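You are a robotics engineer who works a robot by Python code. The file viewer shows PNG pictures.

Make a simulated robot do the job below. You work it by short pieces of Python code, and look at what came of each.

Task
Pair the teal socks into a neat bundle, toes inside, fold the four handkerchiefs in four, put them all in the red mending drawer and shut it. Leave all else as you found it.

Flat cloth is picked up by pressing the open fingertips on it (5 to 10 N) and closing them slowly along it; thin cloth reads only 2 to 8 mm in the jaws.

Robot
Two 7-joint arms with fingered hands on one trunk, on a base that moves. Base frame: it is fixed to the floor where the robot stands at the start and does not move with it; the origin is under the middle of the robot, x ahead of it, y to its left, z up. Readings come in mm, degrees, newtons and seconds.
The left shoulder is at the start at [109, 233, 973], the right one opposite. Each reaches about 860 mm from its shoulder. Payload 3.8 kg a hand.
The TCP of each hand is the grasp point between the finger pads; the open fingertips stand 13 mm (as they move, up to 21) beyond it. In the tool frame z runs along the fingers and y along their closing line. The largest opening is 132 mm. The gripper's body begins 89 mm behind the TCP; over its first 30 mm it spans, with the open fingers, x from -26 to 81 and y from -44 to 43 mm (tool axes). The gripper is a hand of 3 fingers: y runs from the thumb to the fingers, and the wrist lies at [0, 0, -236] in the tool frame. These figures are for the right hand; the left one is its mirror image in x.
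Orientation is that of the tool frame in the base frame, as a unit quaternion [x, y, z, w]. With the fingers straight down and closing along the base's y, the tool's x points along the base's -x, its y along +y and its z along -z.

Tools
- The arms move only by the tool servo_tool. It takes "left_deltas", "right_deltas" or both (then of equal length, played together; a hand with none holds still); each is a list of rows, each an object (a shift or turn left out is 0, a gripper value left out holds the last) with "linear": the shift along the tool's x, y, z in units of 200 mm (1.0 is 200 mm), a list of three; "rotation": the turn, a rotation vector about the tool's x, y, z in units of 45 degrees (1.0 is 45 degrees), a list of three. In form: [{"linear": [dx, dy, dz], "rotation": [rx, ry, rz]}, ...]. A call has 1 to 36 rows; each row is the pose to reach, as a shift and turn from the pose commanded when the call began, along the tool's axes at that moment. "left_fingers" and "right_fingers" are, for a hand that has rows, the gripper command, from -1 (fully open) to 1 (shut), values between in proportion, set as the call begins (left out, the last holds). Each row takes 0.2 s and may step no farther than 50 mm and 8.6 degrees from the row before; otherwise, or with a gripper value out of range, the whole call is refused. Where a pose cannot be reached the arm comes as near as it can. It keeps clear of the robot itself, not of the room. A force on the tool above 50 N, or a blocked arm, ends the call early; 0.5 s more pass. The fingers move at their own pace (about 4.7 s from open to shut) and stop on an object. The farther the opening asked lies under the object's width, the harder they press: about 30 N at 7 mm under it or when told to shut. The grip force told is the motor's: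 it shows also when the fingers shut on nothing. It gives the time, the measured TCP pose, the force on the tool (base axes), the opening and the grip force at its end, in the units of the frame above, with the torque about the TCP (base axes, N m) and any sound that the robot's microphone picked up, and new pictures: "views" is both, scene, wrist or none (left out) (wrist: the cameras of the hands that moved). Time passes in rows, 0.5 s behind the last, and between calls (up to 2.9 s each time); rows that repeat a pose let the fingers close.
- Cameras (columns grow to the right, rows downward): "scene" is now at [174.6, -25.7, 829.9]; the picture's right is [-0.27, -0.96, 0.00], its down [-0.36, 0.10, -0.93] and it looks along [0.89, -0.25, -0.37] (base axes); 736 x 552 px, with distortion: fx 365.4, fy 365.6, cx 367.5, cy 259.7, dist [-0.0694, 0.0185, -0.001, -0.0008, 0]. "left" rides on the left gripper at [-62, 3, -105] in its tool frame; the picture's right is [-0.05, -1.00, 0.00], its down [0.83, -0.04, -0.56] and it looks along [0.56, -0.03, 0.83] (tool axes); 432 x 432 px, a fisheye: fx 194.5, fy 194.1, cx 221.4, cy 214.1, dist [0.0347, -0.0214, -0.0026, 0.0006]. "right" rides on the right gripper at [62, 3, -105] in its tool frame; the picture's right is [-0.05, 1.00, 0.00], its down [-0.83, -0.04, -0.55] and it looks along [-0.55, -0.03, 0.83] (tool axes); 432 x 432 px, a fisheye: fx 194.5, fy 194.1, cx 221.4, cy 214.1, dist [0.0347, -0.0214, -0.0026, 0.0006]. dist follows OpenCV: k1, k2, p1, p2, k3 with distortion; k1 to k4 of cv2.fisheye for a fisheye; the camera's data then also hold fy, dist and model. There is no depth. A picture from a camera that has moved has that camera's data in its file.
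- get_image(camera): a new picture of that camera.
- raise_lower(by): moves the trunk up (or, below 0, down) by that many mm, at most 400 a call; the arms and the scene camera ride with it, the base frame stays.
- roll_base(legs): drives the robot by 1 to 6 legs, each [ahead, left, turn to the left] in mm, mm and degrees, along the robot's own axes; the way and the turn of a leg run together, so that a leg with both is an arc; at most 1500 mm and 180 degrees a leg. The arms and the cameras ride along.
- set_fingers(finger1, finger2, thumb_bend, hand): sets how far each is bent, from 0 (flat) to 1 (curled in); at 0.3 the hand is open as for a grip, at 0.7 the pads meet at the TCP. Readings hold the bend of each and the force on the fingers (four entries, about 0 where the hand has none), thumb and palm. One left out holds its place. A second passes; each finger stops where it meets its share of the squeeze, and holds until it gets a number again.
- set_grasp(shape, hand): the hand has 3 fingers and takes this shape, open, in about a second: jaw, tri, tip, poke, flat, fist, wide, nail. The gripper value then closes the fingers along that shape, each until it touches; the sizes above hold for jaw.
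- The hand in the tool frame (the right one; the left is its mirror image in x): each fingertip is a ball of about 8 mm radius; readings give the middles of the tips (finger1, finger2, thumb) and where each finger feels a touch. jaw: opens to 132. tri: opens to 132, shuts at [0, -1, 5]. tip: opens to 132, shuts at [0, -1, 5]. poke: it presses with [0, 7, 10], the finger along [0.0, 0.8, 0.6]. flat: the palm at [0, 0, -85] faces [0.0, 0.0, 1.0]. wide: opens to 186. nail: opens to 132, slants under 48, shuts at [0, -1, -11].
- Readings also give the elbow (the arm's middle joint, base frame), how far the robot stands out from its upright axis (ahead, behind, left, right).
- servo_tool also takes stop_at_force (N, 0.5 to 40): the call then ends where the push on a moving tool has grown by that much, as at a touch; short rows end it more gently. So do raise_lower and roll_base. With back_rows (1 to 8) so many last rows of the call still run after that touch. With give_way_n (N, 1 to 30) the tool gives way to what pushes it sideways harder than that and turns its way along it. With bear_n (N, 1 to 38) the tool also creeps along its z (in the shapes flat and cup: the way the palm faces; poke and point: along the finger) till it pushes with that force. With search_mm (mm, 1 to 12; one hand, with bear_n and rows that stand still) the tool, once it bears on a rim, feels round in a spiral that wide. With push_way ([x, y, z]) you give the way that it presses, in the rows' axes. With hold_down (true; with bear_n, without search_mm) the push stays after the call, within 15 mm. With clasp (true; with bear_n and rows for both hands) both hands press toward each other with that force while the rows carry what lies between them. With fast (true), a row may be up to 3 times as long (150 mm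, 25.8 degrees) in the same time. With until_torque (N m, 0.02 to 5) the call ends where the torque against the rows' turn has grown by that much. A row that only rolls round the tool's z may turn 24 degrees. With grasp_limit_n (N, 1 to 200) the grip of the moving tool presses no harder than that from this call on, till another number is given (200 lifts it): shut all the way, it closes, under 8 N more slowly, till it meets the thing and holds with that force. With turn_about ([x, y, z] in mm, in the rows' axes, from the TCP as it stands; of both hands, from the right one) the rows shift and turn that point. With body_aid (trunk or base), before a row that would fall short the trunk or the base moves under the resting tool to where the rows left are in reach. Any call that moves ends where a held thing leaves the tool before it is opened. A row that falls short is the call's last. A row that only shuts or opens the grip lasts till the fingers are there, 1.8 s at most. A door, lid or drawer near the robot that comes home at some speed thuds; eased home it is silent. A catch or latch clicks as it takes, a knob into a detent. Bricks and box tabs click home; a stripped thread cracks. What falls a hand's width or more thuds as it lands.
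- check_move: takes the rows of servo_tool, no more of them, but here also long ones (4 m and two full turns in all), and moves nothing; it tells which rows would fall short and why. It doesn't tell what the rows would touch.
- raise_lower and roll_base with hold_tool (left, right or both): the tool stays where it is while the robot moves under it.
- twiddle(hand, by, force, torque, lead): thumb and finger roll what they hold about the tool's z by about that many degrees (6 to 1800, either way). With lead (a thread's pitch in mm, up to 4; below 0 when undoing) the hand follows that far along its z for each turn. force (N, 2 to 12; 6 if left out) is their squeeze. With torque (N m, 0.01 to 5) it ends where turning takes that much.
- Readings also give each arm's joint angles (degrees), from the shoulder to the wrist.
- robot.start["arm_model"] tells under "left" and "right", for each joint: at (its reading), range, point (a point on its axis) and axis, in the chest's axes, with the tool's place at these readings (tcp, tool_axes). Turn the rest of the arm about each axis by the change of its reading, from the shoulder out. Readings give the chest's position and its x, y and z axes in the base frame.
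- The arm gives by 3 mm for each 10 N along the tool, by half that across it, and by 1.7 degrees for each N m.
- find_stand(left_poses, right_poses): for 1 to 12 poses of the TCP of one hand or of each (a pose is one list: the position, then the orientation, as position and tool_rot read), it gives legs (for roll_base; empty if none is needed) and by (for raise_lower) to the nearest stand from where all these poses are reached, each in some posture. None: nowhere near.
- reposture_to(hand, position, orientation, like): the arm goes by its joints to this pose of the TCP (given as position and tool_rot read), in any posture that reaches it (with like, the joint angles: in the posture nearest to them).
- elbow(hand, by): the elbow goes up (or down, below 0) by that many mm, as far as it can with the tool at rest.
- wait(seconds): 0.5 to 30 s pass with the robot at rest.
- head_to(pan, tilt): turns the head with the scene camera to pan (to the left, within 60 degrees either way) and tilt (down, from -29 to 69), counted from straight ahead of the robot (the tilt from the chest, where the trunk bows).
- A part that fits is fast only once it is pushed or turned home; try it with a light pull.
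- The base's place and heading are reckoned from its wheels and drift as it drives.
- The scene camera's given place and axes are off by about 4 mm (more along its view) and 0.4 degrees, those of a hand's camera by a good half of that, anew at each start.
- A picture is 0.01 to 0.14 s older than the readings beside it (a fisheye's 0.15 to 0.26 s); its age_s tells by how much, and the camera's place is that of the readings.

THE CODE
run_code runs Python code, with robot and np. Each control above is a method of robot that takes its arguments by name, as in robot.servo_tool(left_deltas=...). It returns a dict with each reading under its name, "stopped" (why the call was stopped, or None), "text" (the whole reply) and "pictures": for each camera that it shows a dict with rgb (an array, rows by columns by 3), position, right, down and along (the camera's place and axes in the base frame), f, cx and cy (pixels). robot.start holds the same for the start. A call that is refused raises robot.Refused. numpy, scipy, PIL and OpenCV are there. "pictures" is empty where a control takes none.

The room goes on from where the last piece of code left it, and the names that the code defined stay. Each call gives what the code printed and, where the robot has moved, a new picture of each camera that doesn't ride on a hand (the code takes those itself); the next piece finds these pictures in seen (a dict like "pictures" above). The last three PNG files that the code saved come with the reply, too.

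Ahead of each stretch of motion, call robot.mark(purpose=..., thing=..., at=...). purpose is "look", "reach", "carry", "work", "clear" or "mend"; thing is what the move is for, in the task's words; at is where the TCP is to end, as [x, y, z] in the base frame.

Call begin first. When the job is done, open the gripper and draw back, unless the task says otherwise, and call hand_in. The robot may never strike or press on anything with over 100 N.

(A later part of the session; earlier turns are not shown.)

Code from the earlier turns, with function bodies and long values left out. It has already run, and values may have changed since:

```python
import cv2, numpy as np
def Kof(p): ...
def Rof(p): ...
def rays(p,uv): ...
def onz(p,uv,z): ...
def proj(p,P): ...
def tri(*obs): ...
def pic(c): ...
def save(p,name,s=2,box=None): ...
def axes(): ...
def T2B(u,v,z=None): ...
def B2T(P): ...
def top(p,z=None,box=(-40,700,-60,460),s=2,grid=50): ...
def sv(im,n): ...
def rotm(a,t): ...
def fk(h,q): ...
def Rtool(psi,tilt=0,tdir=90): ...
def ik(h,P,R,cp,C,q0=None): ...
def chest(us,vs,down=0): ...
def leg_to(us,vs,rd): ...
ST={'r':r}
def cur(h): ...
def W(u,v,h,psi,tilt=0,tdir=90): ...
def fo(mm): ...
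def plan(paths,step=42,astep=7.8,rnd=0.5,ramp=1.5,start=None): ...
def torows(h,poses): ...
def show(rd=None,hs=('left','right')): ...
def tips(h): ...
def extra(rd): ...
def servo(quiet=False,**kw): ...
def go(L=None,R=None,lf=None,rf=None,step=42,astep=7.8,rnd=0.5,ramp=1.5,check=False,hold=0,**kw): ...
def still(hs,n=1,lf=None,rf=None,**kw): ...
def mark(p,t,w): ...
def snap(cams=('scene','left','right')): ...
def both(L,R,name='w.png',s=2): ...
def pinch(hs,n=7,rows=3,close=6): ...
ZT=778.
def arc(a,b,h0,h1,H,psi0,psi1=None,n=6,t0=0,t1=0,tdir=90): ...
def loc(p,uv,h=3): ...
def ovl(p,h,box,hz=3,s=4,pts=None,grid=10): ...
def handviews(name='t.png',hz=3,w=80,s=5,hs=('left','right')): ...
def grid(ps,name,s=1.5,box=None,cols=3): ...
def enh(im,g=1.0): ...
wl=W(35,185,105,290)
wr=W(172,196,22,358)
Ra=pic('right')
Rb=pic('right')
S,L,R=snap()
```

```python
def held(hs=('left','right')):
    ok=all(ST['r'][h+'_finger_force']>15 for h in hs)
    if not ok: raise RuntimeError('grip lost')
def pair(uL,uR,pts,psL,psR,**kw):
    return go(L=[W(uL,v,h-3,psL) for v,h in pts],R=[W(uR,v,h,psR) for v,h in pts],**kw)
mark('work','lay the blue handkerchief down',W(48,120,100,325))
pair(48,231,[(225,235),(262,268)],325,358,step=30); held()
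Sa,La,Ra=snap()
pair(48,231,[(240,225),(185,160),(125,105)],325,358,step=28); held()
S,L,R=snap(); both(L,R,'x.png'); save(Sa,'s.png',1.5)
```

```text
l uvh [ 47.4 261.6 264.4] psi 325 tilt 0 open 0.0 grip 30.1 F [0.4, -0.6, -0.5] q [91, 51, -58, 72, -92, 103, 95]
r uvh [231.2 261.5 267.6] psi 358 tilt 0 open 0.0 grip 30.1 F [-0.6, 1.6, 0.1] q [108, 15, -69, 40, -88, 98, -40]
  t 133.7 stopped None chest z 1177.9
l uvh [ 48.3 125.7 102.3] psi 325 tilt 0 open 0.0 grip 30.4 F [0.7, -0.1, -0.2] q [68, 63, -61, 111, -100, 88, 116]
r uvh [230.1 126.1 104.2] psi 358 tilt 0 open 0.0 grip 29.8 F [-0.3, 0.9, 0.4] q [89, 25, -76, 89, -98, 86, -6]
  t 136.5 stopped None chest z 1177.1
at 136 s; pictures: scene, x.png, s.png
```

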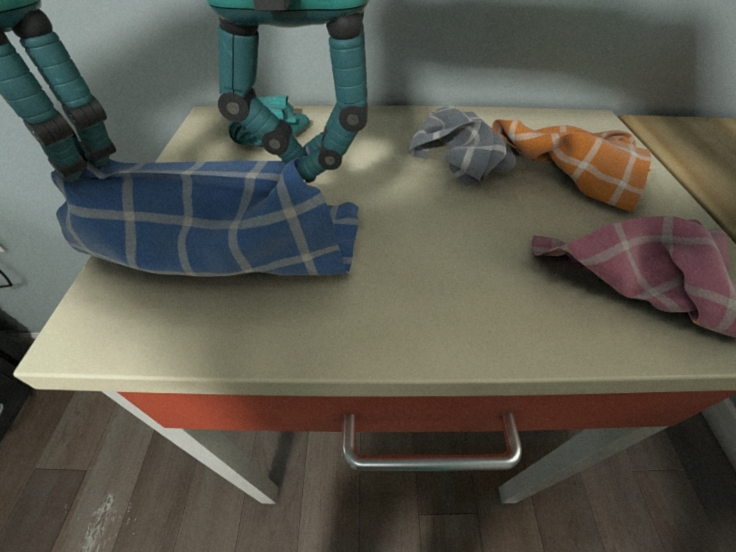

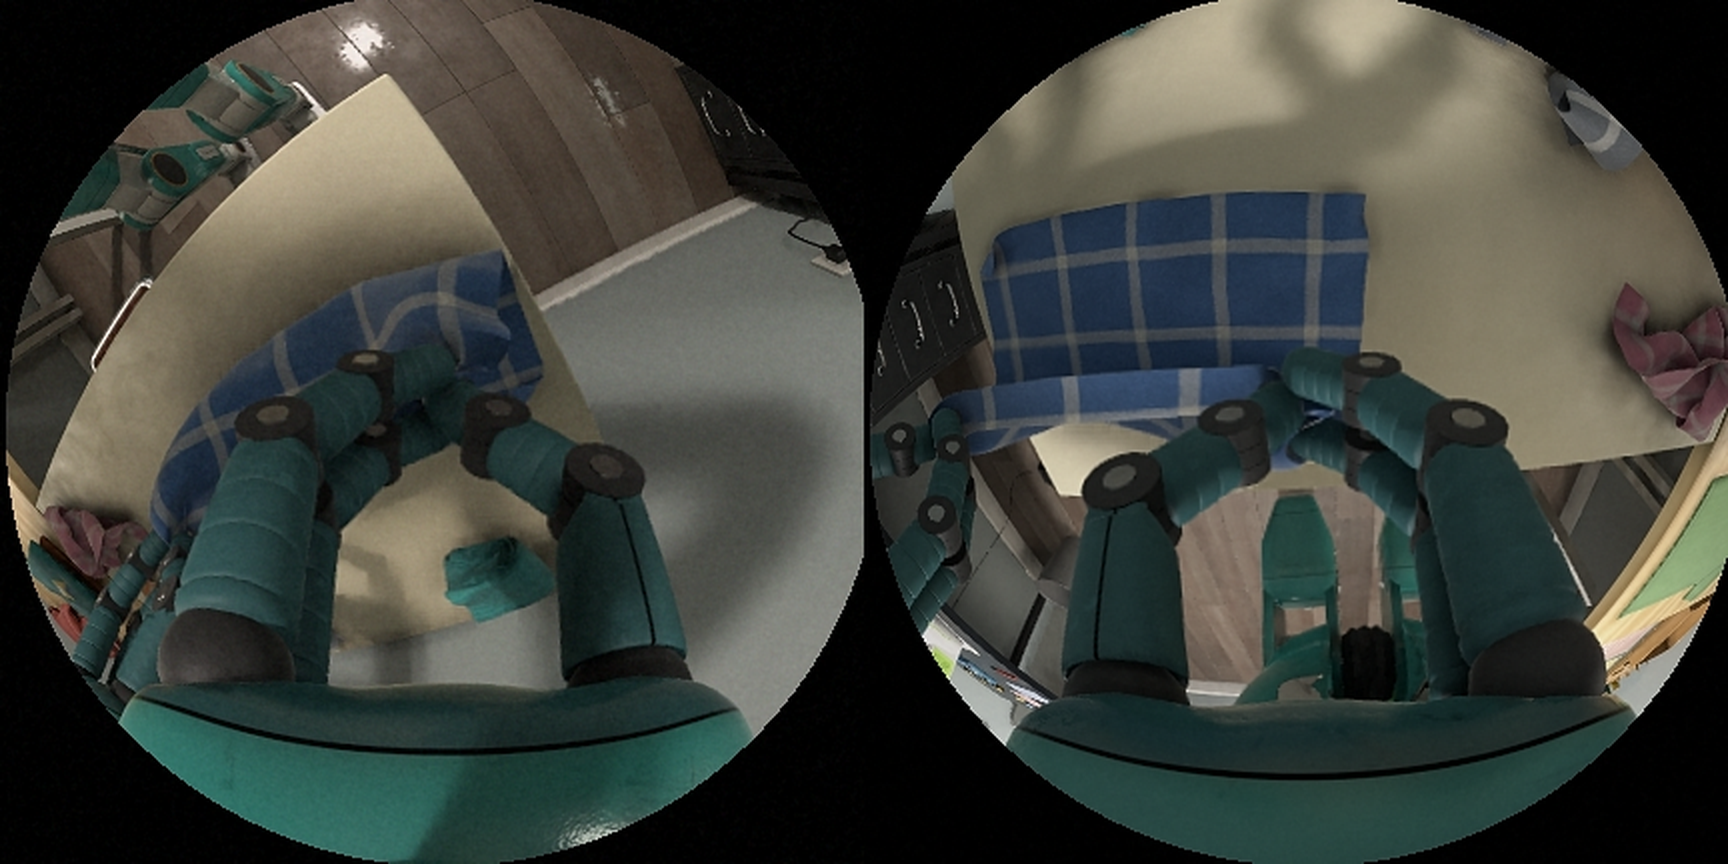

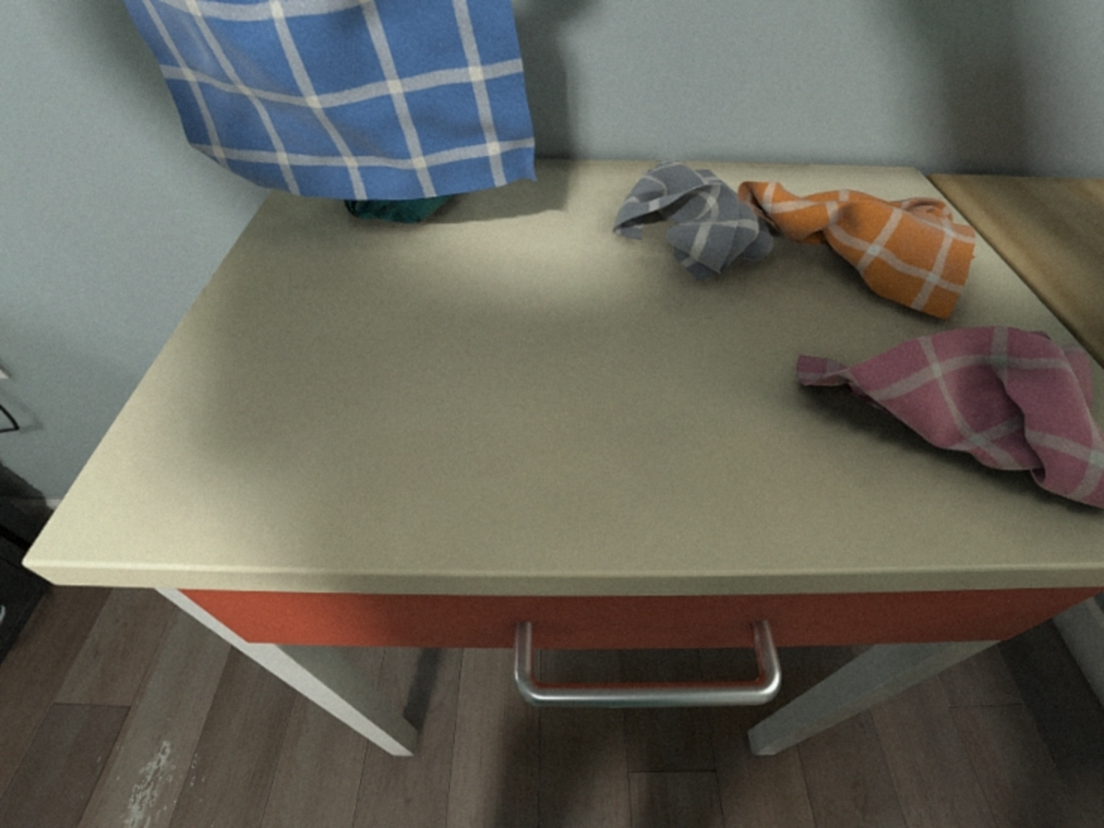

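```python
bx=(-20,320,40,300)
sv(np.concatenate([ovl(x,None,bx,hz=2,s=2.8) for x in (S,R)],1),'t.png'); save(enh(R['rgb'][90:230,30:270]),'a.png',5)
```

```text
at 136 s; pictures: t.png, a.png
```

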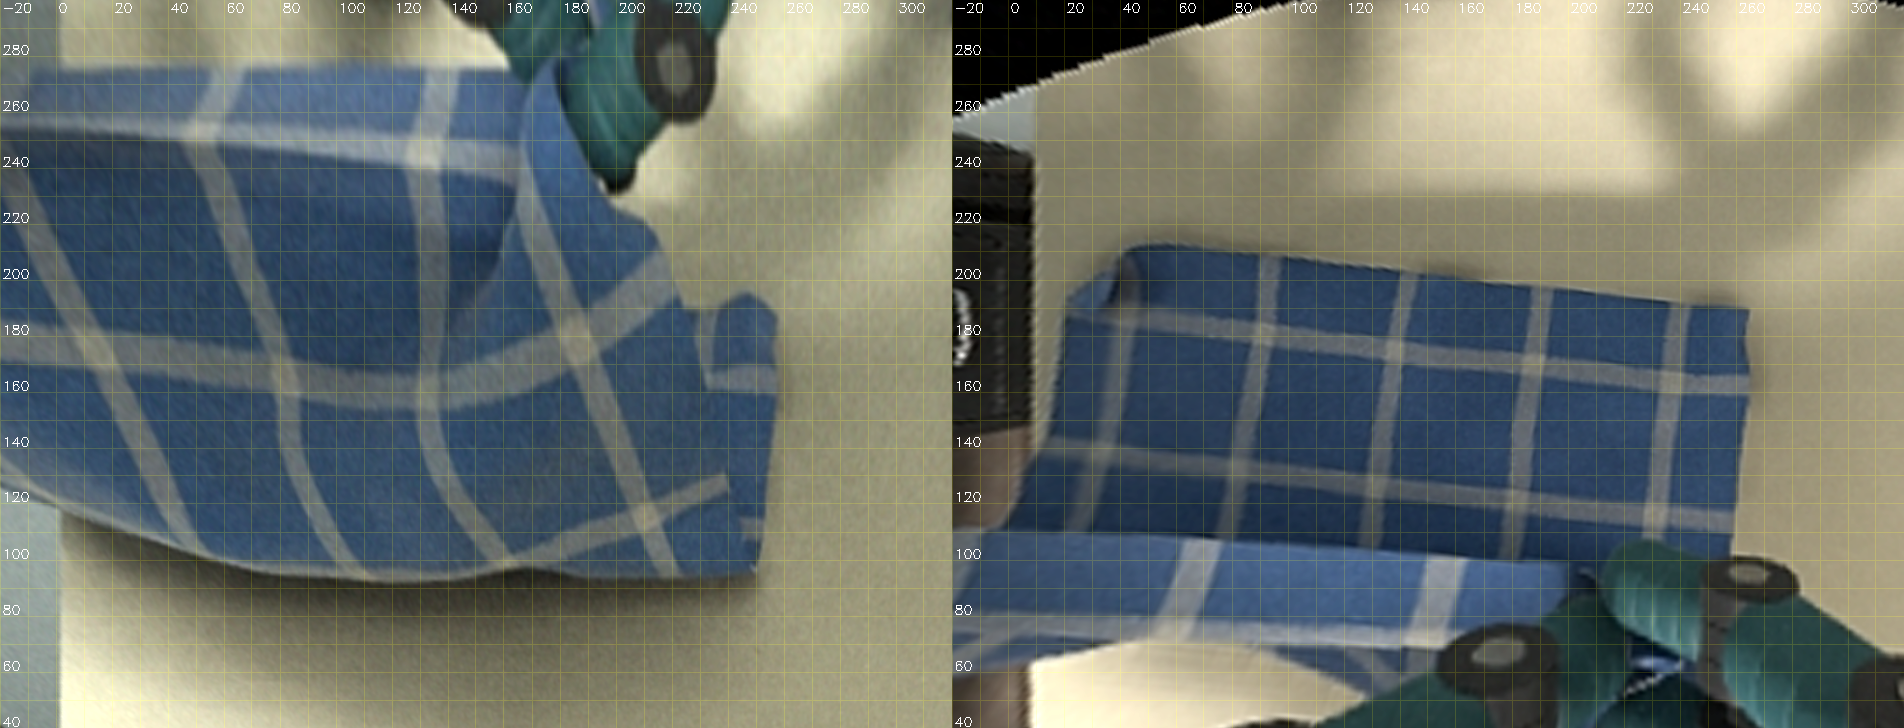

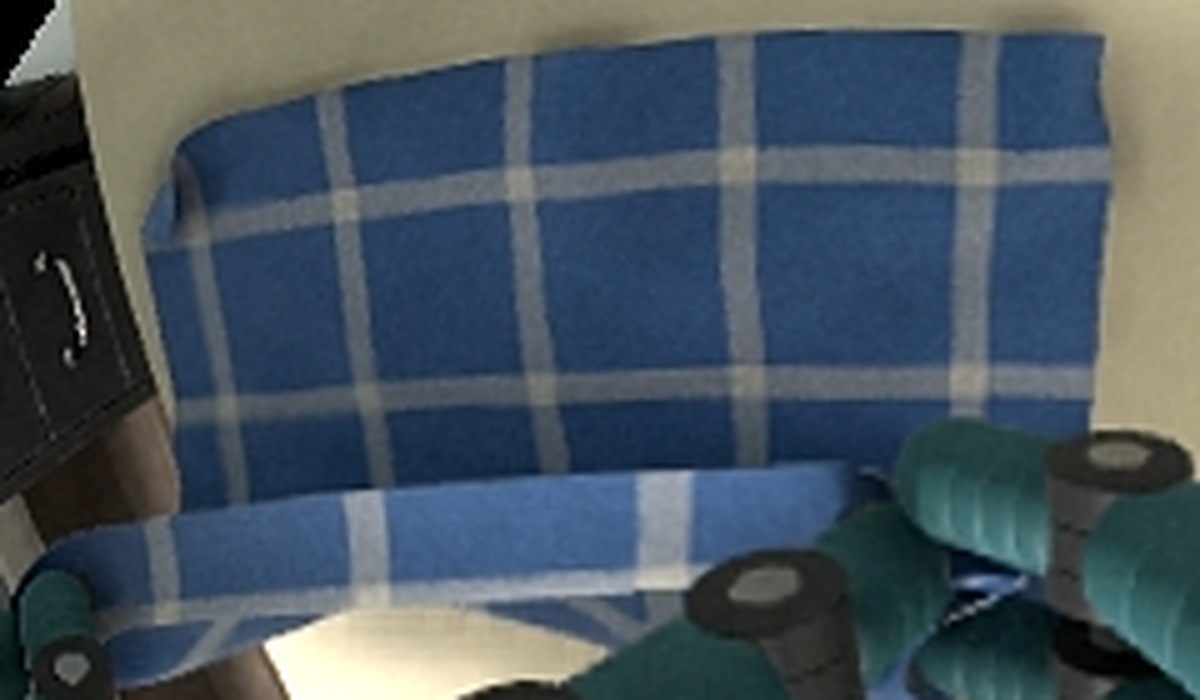

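```python
wl=W(46.5,193,18,322); wr=W(228,182,21,355)
mark('work','fold the blue handkerchief in half',wl)
go(L=[W(47.5,158,68,324),W(47,184,36,322),wl],R=[W(229,152,70,357),W(228,174,39,355),wr],step=[20,18,12],hold=1); held()
S,L,R=snap(); both(L,R,'x.png')
sv(np.concatenate([ovl(x,None,bx,hz=4,s=2.8) for x in (S,R)],1),'t.png')
```

```text
l uvh [ 46.6 192.6  17.4] psi 322 tilt 0 open 0.0 grip 29.5 F [0.1, -0.1, 0.3] q [66, 52, -65, 88, -106, 80, 102]
r uvh [227.6 181.4  21. ] psi 355 tilt 0 open 0.0 grip 29.8 F [-0.5, 0.4, 0.2] q [84, 17, -79, 68, -101, 78, -18]
  t 138.5 stopped None chest z 1177.0
at 139 s; pictures: scene, x.png, t.png
```

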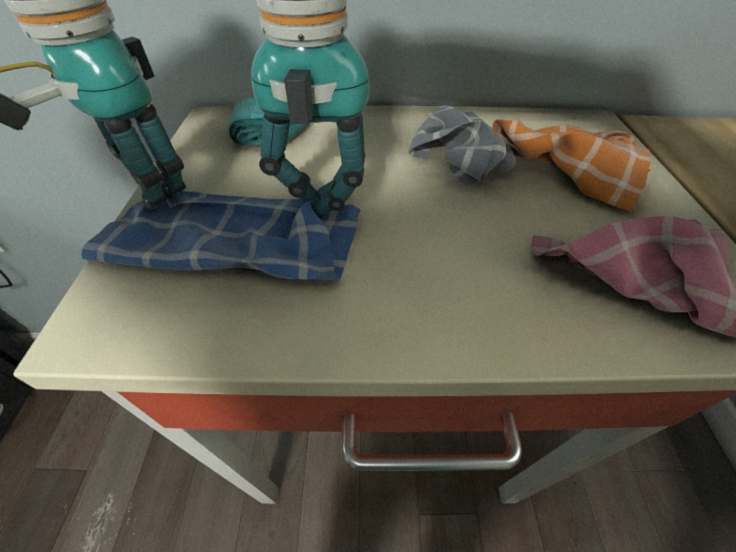

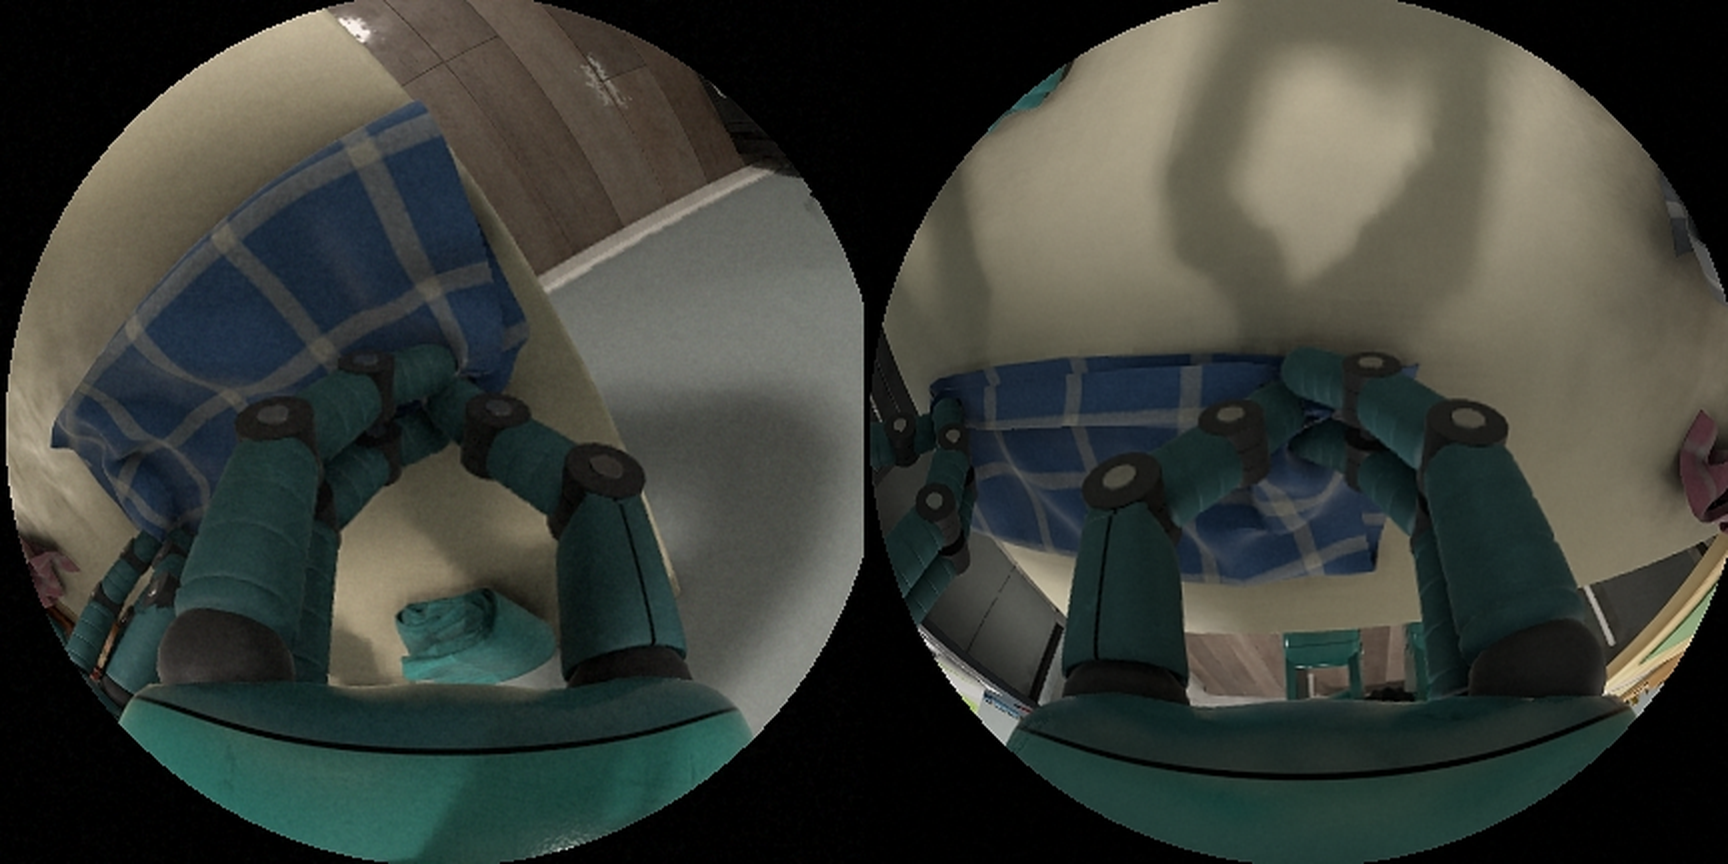

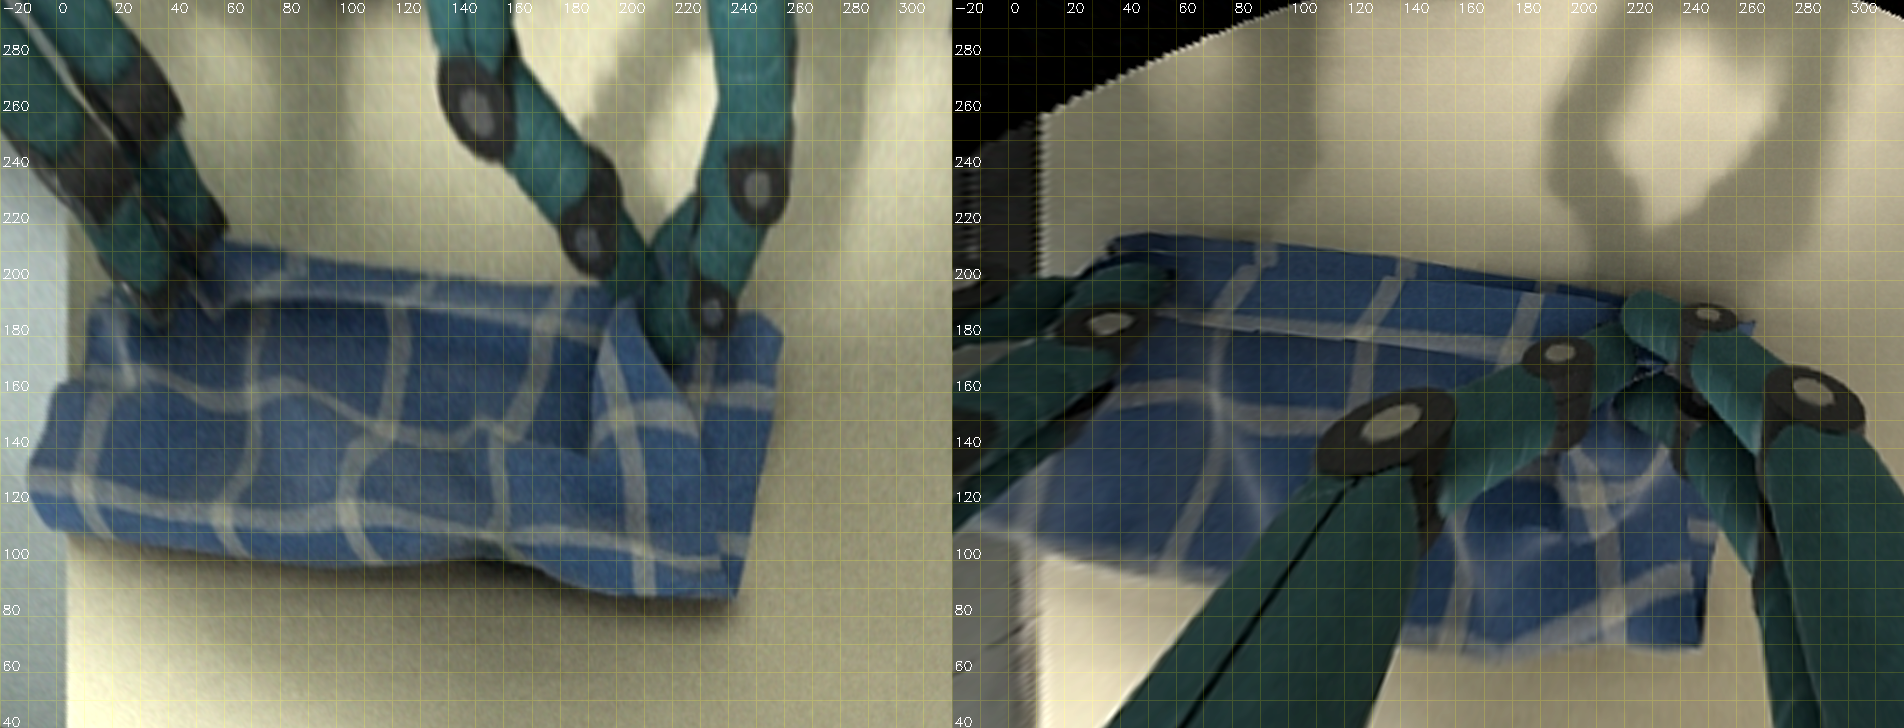

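```python
mark('clear','blue handkerchief',W(42,198,70,322))
go(L=[W(42,199,18,322)],R=[W(240,182,21,355)],lf=32,rf=36,step=3.5,ramp=1,hold=1,quiet=True)
go(L=[W(40,195,70,322),W(20,170,110,300)],R=[W(242,180,70,355),W(260,150,110,350)],step=30)
S,L,R=snap(); both(L,R,'x.png')
sv(np.concatenate([ovl(x,None,bx,hz=5,s=2.8) for x in (S,R)],1),'t.png')
```

```text
l uvh [ 19.7 170.1 110.2] psi 300 tilt 0 open 33.1 grip 0.0 F [0.1, 0.1, 0.2] q [71, 63, -62, 100, -97, 86, 81]
r uvh [260.1 149.8 110.3] psi 350 tilt 0 open 37.7 grip 0.0 F [0.1, 0.4, 0.1] q [89, 29, -75, 88, -97, 86, -4]
  t 141.7 stopped None chest z 1177.5
at 142 s; pictures: scene, x.png, t.png
```

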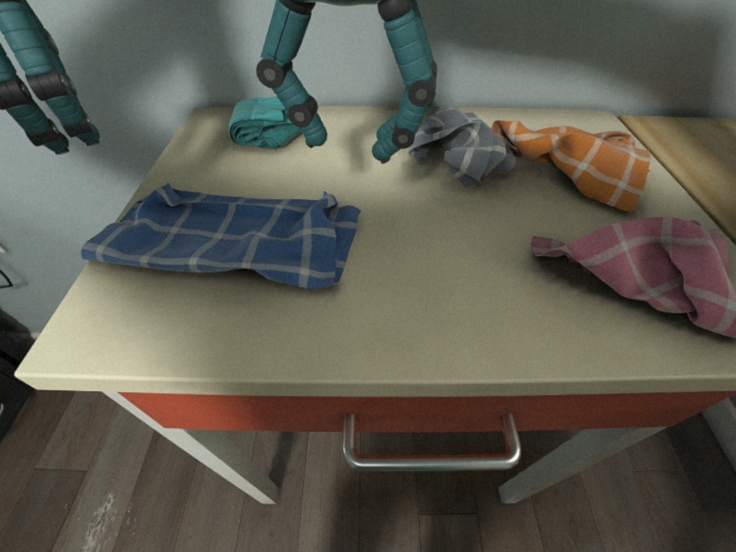

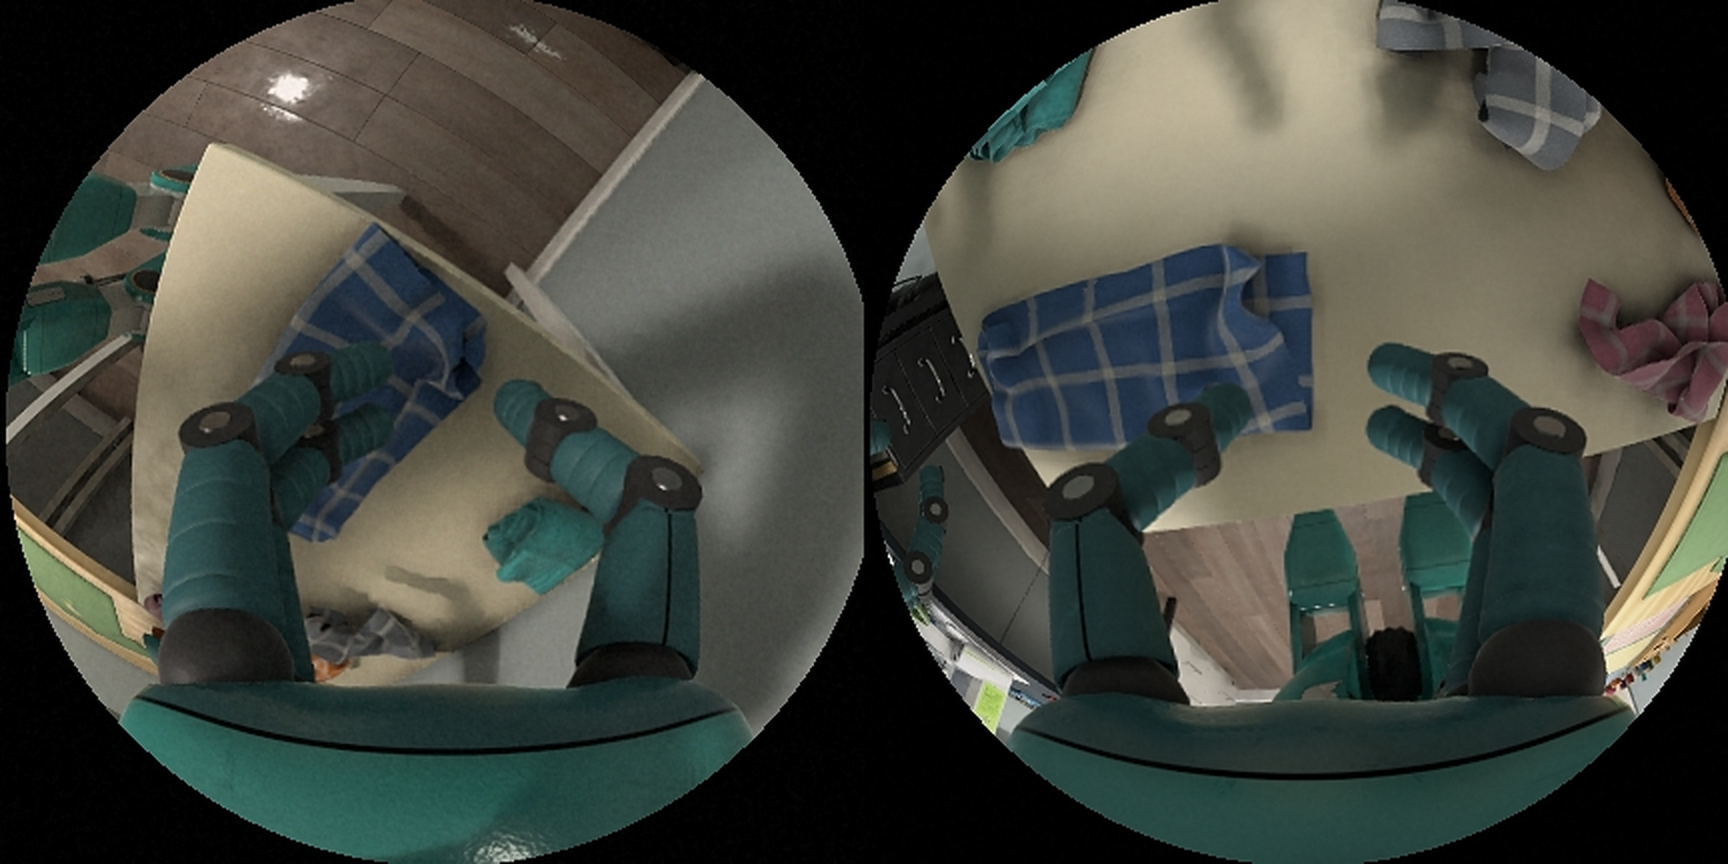

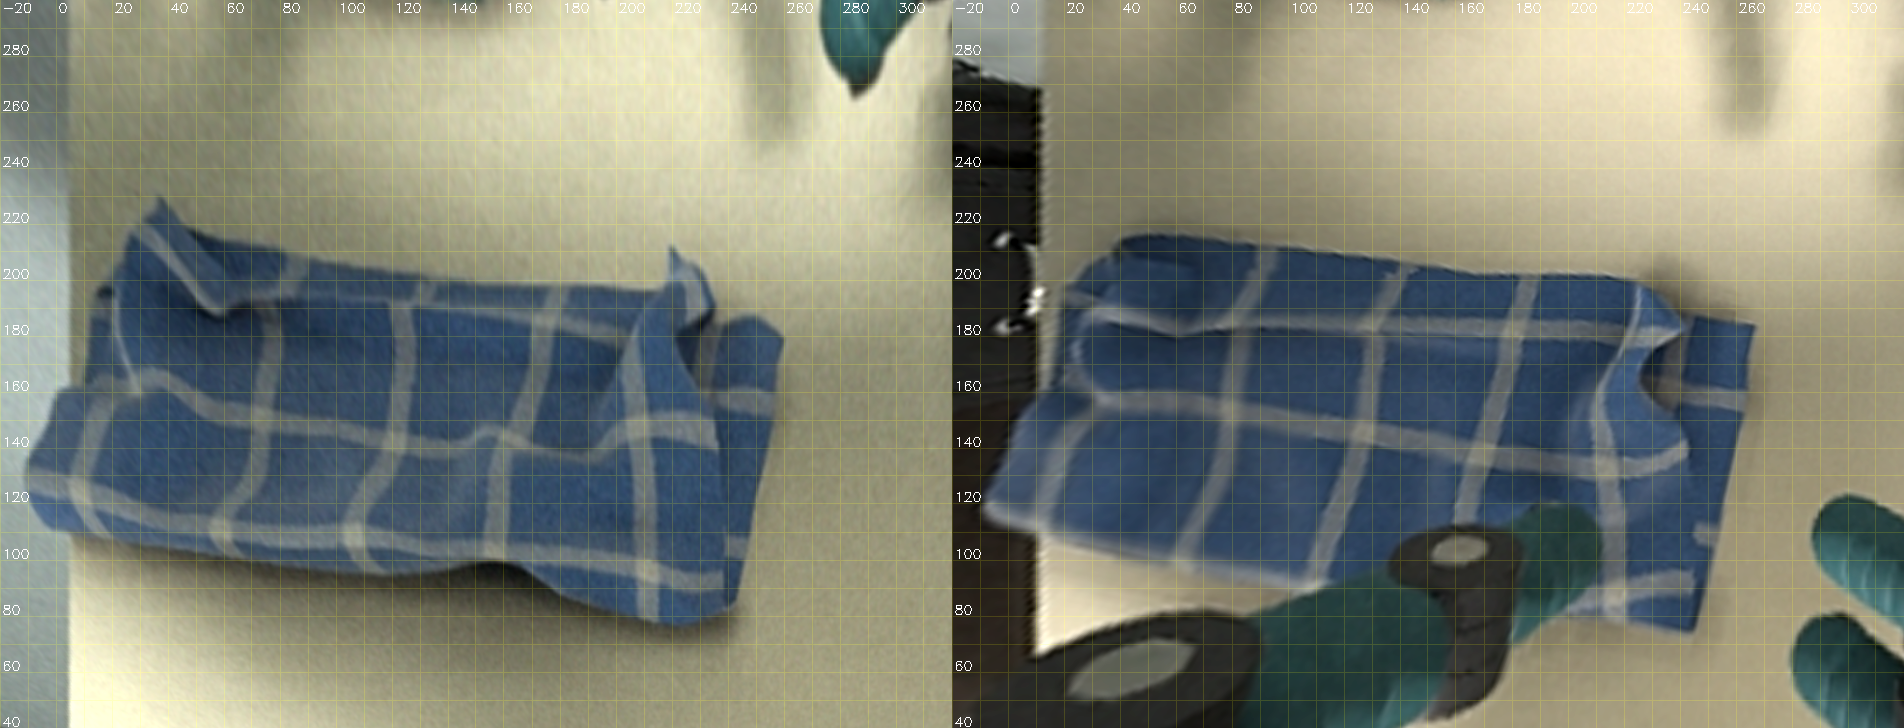

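```python
def iron(h,uv,psi,o0,o1,hz,f=3,fixed='thumb'):
    """both tips on the cloth; one side stays, the other strokes away as the hand opens"""
    key='lf' if h=='left' else 'rf'; K='L' if h=='left' else 'R'
    still([h],3,bear_n=f,quiet=True)
    p=B2T(cur(h)[0]); d=np.array([np.cos(np.radians(psi)),np.sin(np.radians(psi))])*(1 if fixed=='thumb' else -1)
    o=ST['r'][h+'_opening']; e=p[:2]+d*(o1-o)/2
    go(**{K:[W(e[0],e[1],p[2]-ZT,psi)],key:o1},step=2.8,ramp=0.5,bear_n=f)
w=W(184,184,22,355)
mark('work','smooth the corner of the blue handkerchief',W(217,181,18,355))
go(R=[W(190,182,50,355),w],rf=13,step=[28,15],quiet=True)
iron('right',None,355,13,78,None)
Ra=pic('right')
go(R=[W(217,178,50,355),W(175,140,85,355)],step=25,quiet=True)
S,L,R=snap(); both(Ra,R,'x.png')
sv(np.concatenate([ovl(x,None,bx,hz=5,s=2.8) for x in (S,R)],1),'t.png')
```

```text
r uvh [215.2 180.6  17.3] psi 355 tilt 0 open 29.3 grip 0.8 F [-0.5, 1.5, 4.9] q [85, 14, -80, 64, -100, 77, -18]
  t 147.3 stopped None chest z 1177.5
at 149 s; pictures: scene, x.png, t.png
```

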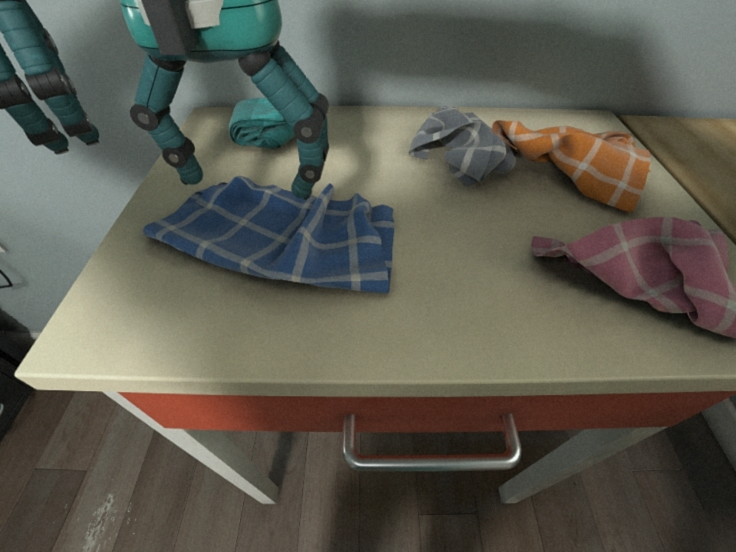

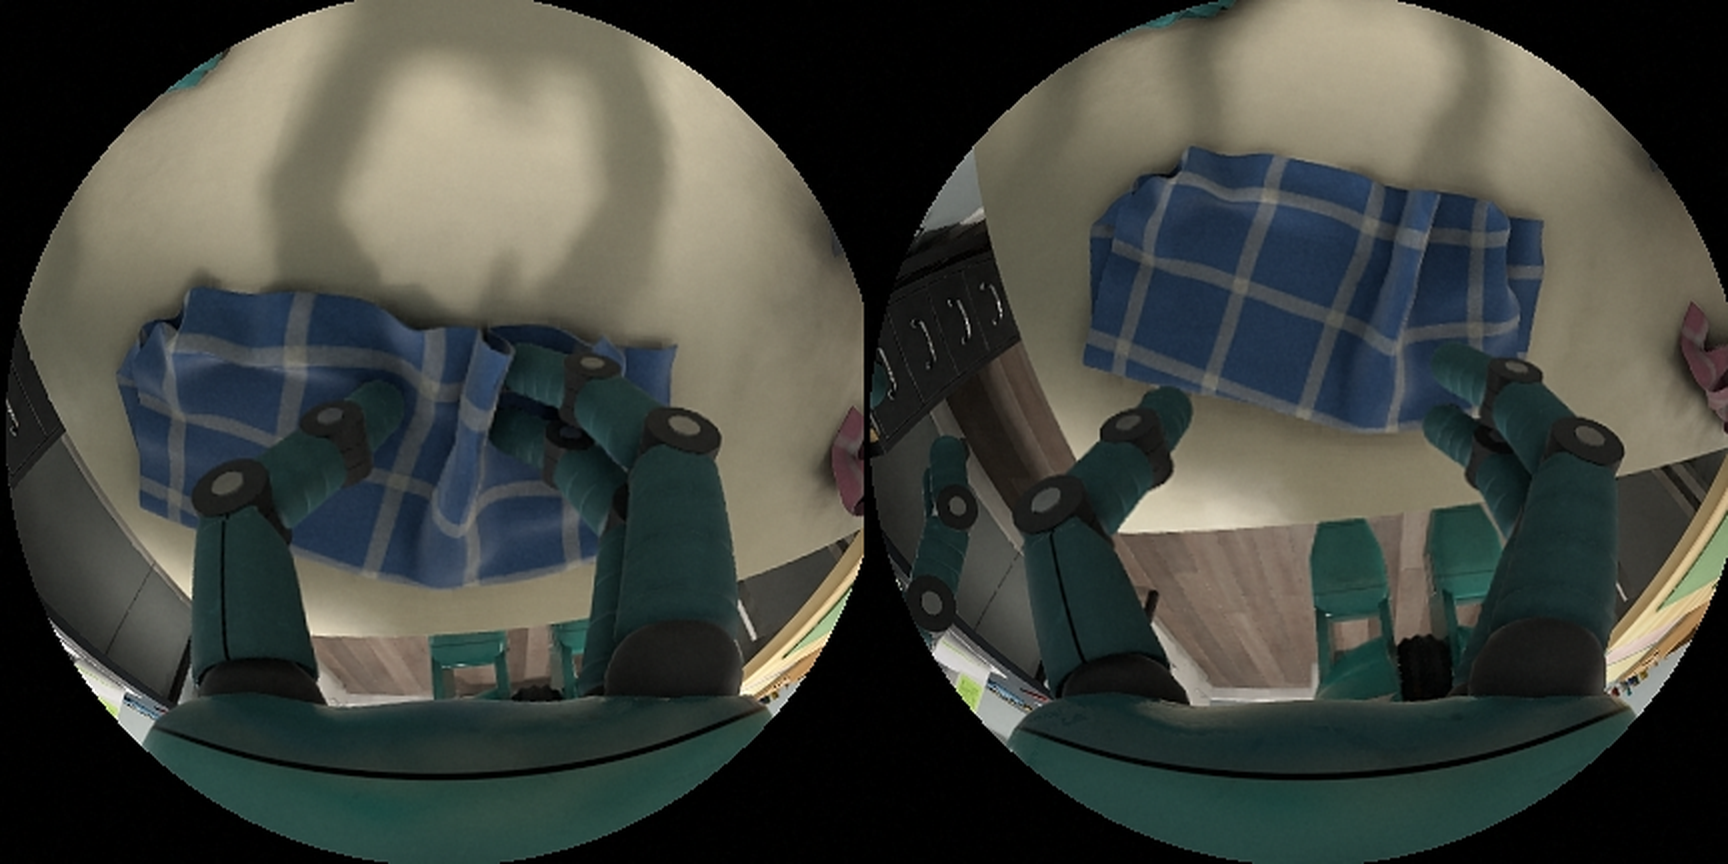

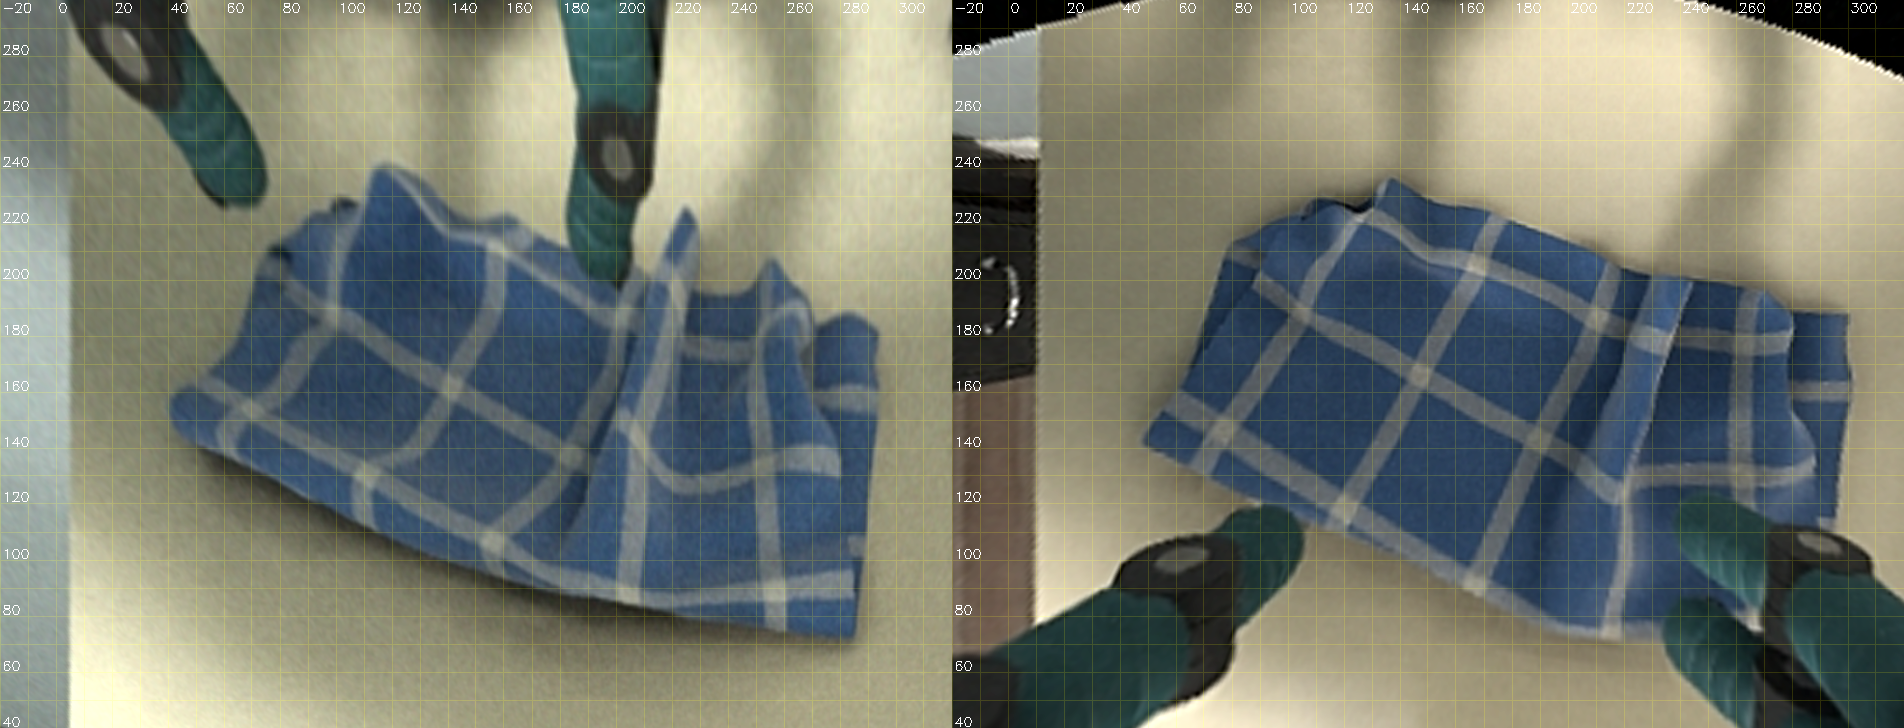

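```python
LOG=[]
_servo=servo
def servo(quiet=False,**kw):
    rd=_servo(quiet=quiet,**kw); LOG.append({k:v for k,v in rd.items() if k!='pictures'}); return rd
mark('mend','flatten the blue handkerchief',W(310,165,17,350))
go(L=[W(80,182,75,300),W(122,188,40,300)],R=[W(225,170,75,352),W(254,183,45,350)],rf=8,step=11)
go(L=[W(122,188,18,300)],R=[W(254,183,23,350)],step=15,quiet=True)
still(['left'],4,bear_n=8,hold_down=True)
still(['right'],3,bear_n=3)
Sa,La,Ra=snap()
p=B2T(cur('right')[0])
go(R=[W(283,174,p[2]-ZT,345),W(306,160,p[2]-ZT,340)],step=8,bear_n=3)
S,L,R=snap(); both(Ra,R,'x.png'); bx=(20,360,20,280)
sv(np.concatenate([ovl(x,None,bx,hz=5,s=2.8) for x in (S,R)],1),'t.png')
```

```text
l uvh [121.4 187.5  39.2] psi 300 tilt 0 open 33.1 grip 0.0 F [0.2, 0.7, 0.2] q [72, 44, -68, 88, -105, 84, 88]
r uvh [254.1 184.   44.3] psi 350 tilt 0 open 8.1 grip 0.1 F [0.0, 0.4, 0.2] q [85, 23, -79, 73, -99, 80, -13]
  t 151.9 stopped None chest z 1177.5
l uvh [122.6 188.6  12.7] psi 300 tilt 0 open 33.6 grip 0.1 F [-0.9, 1.3, 9.2] q [70, 43, -69, 86, -107, 80, 87]
  t 154.0 stopped None chest z 1177.9
r uvh [254.2 181.9  20.1] psi 350 tilt 0 open 8.1 grip 0.1 F [0.0, 0.2, 0.5] q [84, 21, -80, 71, -101, 77, -13]
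  t 155.2 stopped None chest z 1177.7
r uvh [304.8 160.7  17.7] psi 340 tilt 0 open 7.5 grip 0.2 F [-0.1, 2.5, 4.6] q [80, 31, -80, 84, -103, 77, 0]
  t 157.6 stopped None chest z 1177.7
at 158 s; pictures: scene, x.png, t.png
```

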